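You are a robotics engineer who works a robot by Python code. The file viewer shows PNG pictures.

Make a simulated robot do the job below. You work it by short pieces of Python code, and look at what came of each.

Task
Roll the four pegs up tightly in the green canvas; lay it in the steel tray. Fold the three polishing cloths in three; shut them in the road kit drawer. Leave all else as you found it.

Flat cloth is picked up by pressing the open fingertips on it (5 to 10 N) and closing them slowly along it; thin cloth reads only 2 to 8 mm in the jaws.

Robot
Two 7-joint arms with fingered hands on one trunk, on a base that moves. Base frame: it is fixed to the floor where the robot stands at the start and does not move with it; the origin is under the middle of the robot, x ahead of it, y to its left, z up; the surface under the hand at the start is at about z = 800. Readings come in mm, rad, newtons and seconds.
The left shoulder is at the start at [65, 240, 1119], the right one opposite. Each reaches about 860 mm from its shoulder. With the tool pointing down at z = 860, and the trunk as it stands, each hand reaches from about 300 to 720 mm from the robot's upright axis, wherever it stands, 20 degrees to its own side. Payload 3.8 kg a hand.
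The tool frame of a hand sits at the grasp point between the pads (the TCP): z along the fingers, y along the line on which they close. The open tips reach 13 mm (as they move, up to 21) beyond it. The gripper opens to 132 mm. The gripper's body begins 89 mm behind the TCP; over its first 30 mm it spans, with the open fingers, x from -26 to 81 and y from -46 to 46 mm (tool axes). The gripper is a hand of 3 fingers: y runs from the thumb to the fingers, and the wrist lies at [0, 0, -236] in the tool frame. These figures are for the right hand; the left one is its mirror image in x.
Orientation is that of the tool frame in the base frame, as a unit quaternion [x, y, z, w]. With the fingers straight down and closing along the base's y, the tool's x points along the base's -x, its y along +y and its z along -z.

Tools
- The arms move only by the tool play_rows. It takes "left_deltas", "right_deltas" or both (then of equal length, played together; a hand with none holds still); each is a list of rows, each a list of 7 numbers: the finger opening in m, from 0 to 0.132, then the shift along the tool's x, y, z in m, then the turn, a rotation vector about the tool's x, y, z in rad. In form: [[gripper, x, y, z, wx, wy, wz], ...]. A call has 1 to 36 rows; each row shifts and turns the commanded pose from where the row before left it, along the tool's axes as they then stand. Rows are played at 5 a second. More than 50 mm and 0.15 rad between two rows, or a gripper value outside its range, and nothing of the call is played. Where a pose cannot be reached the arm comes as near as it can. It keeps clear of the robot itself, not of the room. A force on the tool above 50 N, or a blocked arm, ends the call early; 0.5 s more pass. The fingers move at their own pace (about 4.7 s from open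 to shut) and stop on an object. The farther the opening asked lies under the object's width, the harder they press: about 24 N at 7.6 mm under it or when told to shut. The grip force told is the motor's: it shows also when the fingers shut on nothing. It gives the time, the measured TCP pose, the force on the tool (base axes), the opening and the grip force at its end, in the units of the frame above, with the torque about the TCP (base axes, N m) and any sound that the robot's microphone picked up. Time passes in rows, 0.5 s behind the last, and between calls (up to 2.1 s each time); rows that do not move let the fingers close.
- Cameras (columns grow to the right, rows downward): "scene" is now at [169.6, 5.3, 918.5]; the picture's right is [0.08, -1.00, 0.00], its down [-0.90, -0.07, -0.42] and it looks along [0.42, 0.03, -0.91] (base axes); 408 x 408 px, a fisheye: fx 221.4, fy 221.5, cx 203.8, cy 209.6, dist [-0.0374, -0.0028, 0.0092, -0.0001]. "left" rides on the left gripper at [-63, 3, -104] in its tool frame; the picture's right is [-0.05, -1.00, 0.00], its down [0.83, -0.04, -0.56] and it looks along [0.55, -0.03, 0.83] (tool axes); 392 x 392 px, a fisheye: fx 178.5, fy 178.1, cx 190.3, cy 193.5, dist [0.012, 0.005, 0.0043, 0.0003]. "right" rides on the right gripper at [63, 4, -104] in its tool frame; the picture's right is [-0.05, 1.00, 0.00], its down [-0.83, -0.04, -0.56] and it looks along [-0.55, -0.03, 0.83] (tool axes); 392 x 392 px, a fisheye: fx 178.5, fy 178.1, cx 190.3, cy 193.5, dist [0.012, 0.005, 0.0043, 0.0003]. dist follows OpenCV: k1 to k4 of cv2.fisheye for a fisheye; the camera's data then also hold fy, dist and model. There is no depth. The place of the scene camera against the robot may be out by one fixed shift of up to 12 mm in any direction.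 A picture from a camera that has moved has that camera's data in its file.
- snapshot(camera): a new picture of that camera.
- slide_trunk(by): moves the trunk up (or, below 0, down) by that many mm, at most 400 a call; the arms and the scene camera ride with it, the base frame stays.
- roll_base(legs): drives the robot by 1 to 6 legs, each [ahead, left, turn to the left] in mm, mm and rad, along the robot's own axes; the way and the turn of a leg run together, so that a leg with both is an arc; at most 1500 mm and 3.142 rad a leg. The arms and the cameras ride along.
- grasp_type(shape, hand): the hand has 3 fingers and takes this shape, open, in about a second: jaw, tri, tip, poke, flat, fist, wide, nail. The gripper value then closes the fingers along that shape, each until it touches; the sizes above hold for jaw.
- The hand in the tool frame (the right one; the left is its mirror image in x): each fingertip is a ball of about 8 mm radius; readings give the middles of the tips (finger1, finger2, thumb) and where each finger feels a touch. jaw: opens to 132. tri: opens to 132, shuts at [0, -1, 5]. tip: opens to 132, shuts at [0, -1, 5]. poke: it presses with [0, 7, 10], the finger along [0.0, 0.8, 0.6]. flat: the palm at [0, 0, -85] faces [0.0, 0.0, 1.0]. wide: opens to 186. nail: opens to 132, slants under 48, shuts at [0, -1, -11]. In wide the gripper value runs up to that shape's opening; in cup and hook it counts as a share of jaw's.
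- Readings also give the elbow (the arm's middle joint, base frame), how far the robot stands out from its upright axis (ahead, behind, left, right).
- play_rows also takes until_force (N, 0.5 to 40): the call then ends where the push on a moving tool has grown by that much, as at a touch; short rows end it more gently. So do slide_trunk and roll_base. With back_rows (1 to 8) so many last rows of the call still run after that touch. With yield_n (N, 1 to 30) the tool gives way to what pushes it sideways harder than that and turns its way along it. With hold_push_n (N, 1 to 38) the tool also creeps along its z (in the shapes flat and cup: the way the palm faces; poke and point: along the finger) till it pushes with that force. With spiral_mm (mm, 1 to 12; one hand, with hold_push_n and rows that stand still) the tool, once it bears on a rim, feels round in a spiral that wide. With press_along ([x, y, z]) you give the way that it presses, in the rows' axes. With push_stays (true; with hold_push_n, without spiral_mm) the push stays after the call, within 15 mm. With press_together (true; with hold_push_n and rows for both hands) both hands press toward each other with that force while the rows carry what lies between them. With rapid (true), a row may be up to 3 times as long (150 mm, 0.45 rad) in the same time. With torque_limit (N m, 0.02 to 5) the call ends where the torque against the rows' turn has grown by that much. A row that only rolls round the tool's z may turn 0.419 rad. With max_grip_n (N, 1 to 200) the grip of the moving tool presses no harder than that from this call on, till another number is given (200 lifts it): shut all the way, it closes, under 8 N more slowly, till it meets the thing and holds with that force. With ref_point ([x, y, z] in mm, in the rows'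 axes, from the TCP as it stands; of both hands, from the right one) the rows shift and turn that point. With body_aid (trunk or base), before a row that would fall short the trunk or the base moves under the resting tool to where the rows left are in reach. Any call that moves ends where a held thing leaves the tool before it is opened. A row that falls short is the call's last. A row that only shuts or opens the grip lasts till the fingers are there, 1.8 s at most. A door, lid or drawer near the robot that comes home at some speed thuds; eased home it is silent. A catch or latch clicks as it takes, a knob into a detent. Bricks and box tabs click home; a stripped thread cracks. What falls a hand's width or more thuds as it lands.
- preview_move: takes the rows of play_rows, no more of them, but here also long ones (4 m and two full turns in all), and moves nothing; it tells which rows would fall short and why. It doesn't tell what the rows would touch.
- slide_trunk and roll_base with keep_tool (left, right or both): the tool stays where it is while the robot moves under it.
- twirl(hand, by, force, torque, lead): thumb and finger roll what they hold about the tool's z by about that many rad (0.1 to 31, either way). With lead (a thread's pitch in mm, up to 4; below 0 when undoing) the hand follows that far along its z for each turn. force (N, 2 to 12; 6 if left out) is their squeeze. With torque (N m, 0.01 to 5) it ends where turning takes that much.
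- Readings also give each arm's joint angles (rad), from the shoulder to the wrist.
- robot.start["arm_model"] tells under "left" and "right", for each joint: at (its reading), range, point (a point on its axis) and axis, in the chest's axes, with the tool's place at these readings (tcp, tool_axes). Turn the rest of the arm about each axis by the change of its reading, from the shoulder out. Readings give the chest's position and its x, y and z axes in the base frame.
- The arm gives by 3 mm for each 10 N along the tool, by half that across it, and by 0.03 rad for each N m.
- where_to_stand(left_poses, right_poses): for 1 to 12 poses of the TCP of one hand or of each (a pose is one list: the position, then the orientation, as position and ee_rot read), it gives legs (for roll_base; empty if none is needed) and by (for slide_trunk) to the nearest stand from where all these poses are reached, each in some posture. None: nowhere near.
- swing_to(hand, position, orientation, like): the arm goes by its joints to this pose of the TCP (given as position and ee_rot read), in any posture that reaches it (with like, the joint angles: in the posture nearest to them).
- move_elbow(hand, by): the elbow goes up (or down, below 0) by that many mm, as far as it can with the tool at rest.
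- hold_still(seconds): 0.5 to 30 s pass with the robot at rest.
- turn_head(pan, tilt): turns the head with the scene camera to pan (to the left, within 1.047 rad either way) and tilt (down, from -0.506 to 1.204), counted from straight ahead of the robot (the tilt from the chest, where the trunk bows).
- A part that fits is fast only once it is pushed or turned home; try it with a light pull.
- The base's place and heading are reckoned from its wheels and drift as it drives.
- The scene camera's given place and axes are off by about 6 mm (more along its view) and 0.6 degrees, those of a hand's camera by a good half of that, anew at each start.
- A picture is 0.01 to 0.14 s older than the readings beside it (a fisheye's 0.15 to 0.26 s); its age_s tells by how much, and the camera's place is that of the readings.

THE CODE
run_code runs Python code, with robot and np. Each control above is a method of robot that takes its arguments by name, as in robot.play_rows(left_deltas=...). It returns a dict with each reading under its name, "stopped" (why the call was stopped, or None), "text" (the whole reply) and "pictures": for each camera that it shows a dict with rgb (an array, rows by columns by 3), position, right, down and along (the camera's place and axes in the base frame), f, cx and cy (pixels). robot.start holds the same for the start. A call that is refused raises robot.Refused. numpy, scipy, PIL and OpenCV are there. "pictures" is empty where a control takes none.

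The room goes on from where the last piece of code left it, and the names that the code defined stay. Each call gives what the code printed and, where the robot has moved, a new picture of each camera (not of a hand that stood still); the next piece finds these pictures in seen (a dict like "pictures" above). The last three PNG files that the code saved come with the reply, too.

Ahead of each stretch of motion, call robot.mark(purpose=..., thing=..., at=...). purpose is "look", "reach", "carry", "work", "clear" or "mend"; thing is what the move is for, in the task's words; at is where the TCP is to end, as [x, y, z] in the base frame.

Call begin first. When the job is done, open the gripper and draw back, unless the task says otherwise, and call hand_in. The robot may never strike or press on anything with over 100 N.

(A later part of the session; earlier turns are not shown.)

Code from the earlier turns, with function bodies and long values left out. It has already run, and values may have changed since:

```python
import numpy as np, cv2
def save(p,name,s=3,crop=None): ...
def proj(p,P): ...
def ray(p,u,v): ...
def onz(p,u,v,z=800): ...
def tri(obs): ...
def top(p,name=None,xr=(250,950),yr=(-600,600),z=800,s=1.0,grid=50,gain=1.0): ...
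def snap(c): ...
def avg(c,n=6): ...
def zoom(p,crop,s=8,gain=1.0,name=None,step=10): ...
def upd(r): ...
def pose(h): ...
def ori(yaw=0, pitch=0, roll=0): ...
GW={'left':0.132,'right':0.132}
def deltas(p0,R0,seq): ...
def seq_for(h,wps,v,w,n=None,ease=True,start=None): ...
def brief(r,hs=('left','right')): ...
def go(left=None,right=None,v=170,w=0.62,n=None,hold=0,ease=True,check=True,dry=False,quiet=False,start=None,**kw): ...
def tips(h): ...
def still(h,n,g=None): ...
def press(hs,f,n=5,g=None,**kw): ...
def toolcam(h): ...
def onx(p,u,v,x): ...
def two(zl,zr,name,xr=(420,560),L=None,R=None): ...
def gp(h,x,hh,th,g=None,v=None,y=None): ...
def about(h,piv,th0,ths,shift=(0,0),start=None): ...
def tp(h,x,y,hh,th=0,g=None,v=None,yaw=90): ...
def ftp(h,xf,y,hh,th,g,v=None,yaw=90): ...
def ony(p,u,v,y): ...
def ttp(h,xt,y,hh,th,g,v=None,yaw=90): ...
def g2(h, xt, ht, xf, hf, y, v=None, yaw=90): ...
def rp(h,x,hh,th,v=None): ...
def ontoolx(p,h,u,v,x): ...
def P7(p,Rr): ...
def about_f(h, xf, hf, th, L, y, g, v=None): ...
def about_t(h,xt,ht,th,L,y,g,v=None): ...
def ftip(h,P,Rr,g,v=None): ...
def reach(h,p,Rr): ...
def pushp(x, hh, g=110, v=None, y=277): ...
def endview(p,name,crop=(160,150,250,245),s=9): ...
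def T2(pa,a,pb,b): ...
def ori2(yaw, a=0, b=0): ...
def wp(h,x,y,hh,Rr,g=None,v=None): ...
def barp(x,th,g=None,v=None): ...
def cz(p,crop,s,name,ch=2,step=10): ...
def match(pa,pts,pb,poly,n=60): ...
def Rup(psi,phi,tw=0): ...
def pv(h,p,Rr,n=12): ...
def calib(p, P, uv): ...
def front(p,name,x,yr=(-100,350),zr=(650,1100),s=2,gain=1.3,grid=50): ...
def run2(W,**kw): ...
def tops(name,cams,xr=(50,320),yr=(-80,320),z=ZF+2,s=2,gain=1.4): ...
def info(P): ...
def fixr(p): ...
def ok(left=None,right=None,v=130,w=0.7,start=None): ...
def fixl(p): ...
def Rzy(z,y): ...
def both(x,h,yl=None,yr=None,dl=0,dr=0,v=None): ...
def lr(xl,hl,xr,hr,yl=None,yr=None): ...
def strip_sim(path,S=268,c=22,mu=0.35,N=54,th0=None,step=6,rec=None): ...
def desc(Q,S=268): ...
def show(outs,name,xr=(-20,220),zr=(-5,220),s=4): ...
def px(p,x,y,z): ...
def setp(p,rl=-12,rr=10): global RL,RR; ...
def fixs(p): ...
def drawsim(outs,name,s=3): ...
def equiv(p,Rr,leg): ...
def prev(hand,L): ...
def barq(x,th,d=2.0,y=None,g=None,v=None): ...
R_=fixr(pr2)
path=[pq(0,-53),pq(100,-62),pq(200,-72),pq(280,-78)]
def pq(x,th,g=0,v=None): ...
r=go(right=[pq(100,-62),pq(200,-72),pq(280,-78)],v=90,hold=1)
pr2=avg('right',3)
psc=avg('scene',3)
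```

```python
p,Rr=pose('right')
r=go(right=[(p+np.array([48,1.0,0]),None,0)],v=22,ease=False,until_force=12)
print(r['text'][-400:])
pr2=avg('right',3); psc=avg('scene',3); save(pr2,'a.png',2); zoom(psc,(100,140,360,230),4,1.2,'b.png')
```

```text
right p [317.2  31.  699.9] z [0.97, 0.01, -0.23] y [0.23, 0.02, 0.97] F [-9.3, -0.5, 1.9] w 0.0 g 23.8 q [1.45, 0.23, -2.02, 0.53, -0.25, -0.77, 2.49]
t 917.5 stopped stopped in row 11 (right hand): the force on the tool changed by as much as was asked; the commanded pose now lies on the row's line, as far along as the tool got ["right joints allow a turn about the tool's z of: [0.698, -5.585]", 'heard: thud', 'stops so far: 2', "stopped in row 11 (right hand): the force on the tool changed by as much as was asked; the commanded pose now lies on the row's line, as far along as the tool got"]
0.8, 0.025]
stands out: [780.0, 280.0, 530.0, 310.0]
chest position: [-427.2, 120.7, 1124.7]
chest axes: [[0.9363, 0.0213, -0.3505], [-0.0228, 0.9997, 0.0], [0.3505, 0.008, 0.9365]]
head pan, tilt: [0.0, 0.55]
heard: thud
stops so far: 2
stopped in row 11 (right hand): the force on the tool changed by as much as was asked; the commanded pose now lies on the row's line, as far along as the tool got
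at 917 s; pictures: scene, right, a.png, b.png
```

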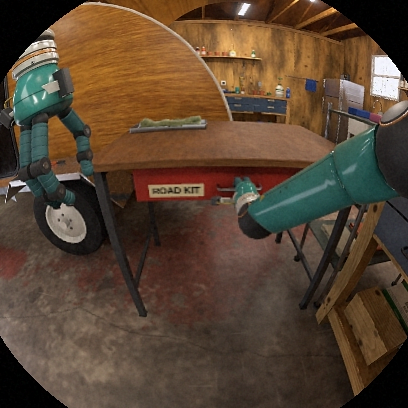

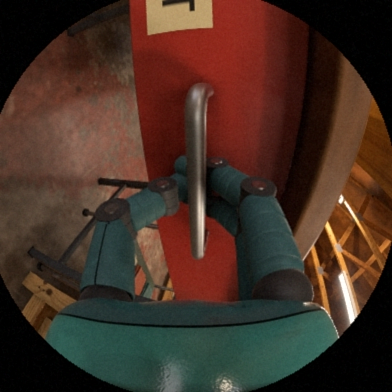

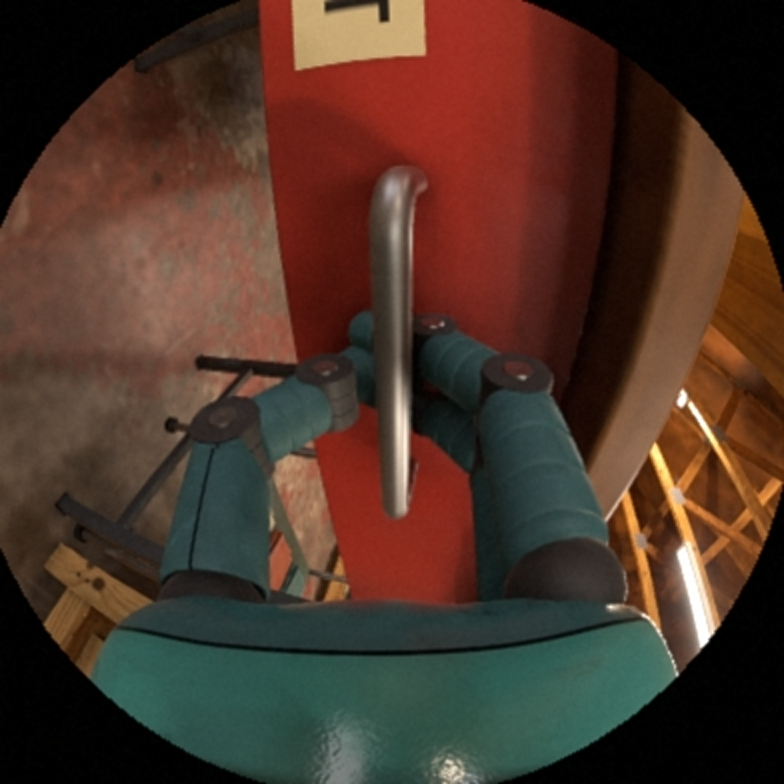

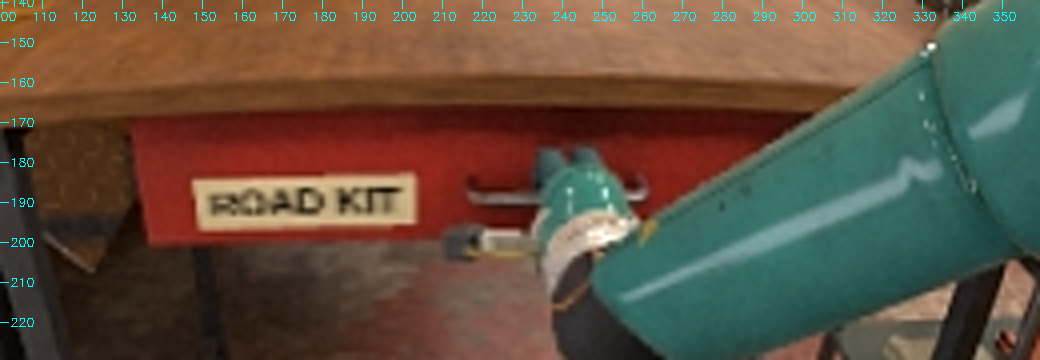

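```python
robot.mark(purpose='clear',thing='road kit drawer handle',at=[120,-60,860])
p,Rr=pose('right')
r=go(right=[(p+np.array([-8,0,2.0]),None,30)],n=3,hold=4,ease=False)
p2,Rr=pose('right'); print(r['right_fingertips'])
if r['right_width']>24:
    r=go(right=[(p2+Rr.apply([0,0,-45]),None,32,60),((190,5,765),ori(-90,-62),50),((110,-70,870),ori(-90,-35),56)],v=150,hold=1)
psc=avg('scene',6); pr2=avg('right',4); pl=avg('left',4)
save(psc,'a.png',2); save(pr2,'b.png',2); zoom(psc,(90,100,370,230),4,1.2,'c.png')
```

```text
right p [307.5  31.8 699.4] z [0.97, 0.01, -0.22] y [0.22, 0.02, 0.97] F [-9.2, 0.1, -0.7] w 31.9 g 0.0 q [1.46, 0.27, -2.01, 0.64, -0.24, -0.83, 2.48]
t 919.4 stopped None ['left_mean force: [-0.25, -0.04, -0.01]', 'right_mean force: [-8.3, 0.22, -1.52]', 'right_touch: [[14.8, 24.3, 13.8], [-7.0, 23.8, 13.3], -]', "right joints allow a turn about the tool's z of: [0.698, -5.585]", 'stops so far: 2']
[[12.3, 24.4, 5.8], [-11.7, 25.1, 4.7], [-0.4, -24.2, 3.8]]
right p [113.4 -69.9 872.6] z [0.57, -0.0, -0.82] y [0.82, -0.0, 0.57] F [-0.6, 0.5, 0.2] w 54.9 g 0.1 q [2.17, 1.18, -2.08, 2.09, 0.89, -0.91, 1.73]
t 923.2 stopped None ["right joints allow a turn about the tool's z of: [1.571, -5.061]", 'stops so far: 2']
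at 923 s; pictures: scene, right, a.png, b.png, c.png
```

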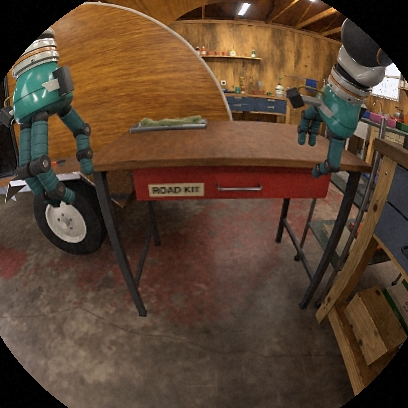

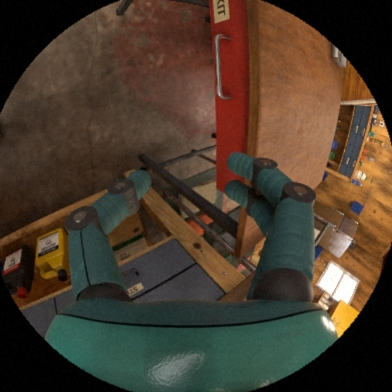

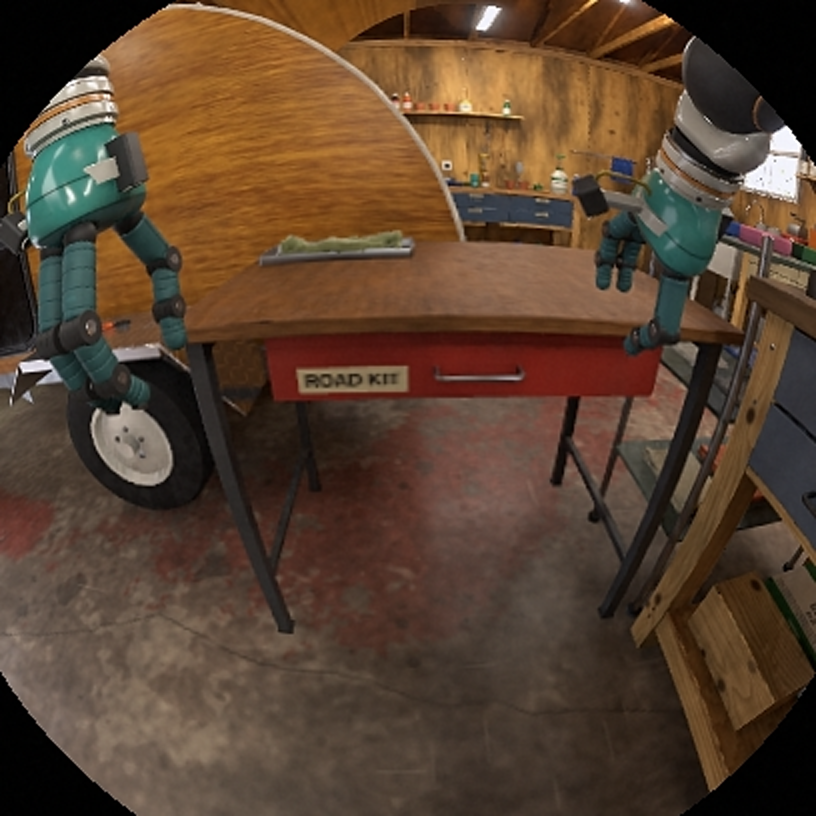

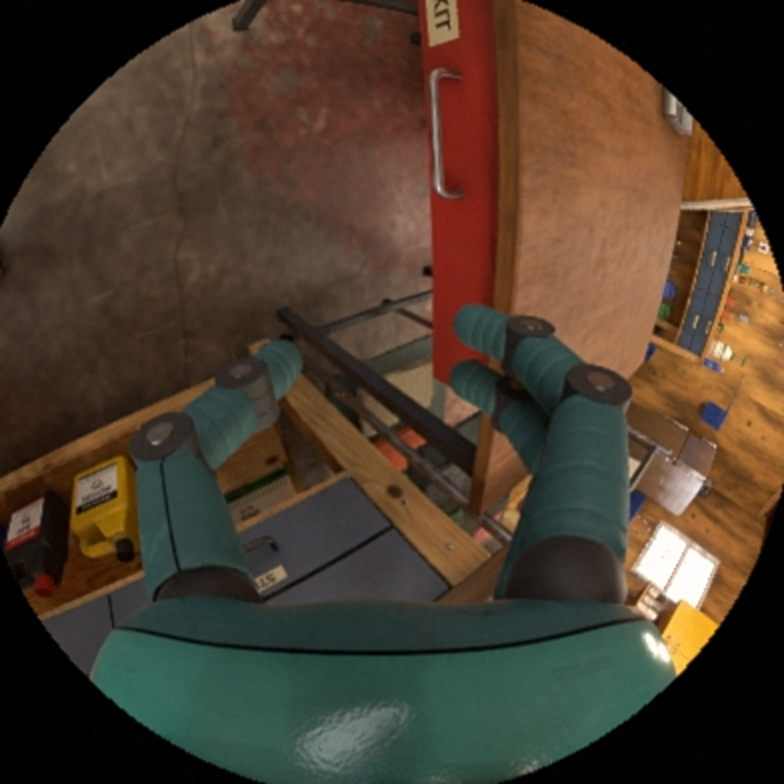

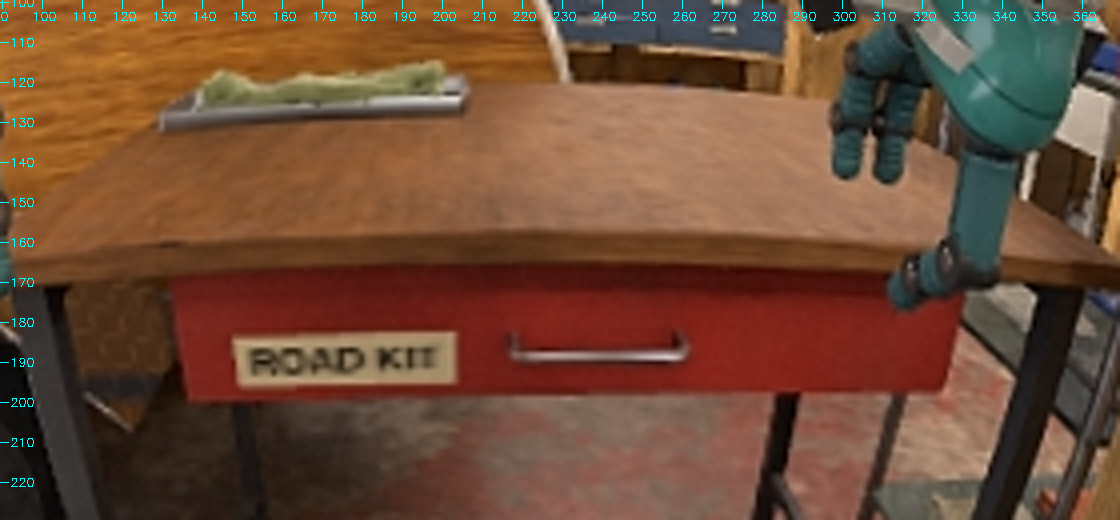

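```python
S_,R_=fixs(psc),fixr(pr2)
print('bar'); match(R_,[(217.3,42),(218.5,65),(220,90)],S_,[(217,187.8),(240,188.2),(261,187.8)])
print('table top edge'); match(R_,[(258.5,40),(259,80),(257.5,120)],S_,[(200,158.2),(240,157.7),(280,159),(320,161.5)])
zoom(psc,(120,105,220,145),11,1.2,'a.png'); save(pl,'b.png',2)
print(r['left_width'],r['right_width'],r['right_elbow'],r['left_elbow'])
```

```text
bar
(217.3, 42) [224. 188.] (array([291.8,  76.7, 714.3]), 0.3)
(218.5, 65) [240. 188.] (array([293.5,  33.2, 713.4]), 0.2)
(220, 90) [257. 188.] (array([292.8, -14.1, 716.1]), 0.2)
table top edge
(258.5, 40) [229. 158.] (array([293.4,  67.6, 799. ]), 0.2)
(259, 80) [253. 158.] (array([290.2,   4.9, 801.8]), 0.1)
(257.5, 120) [276. 159.] (array([286.9, -56.3, 804.3]), 0.0)
55.7 54.9 [-125.1, -291.9, 1237.0] [-167.8, 595.1, 1100.2]
at 923 s; pictures: a.png, b.png
```

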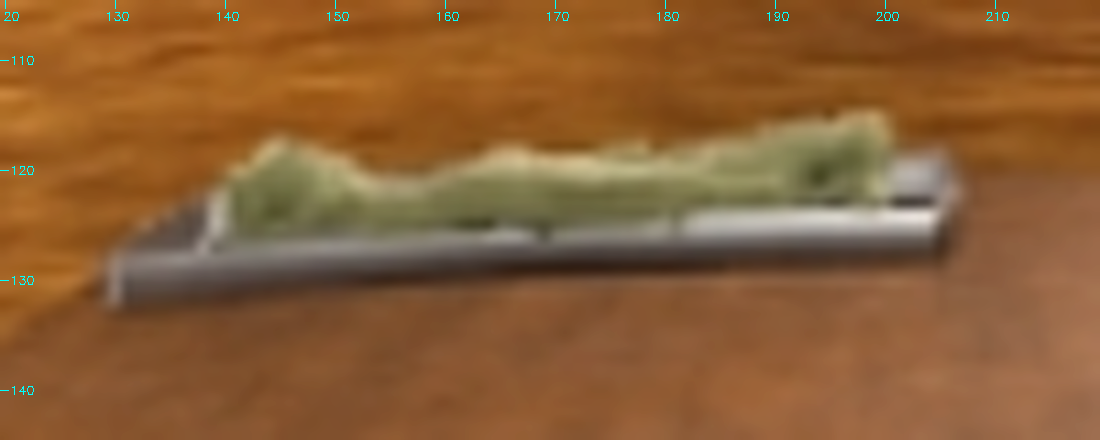

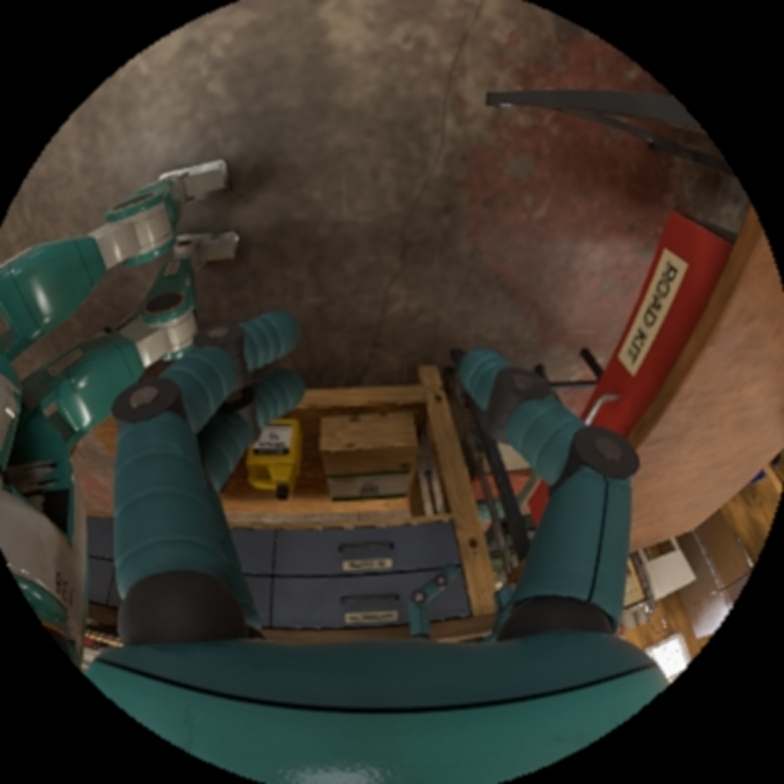

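Request:
hand_in()

```text
Handed in.
```

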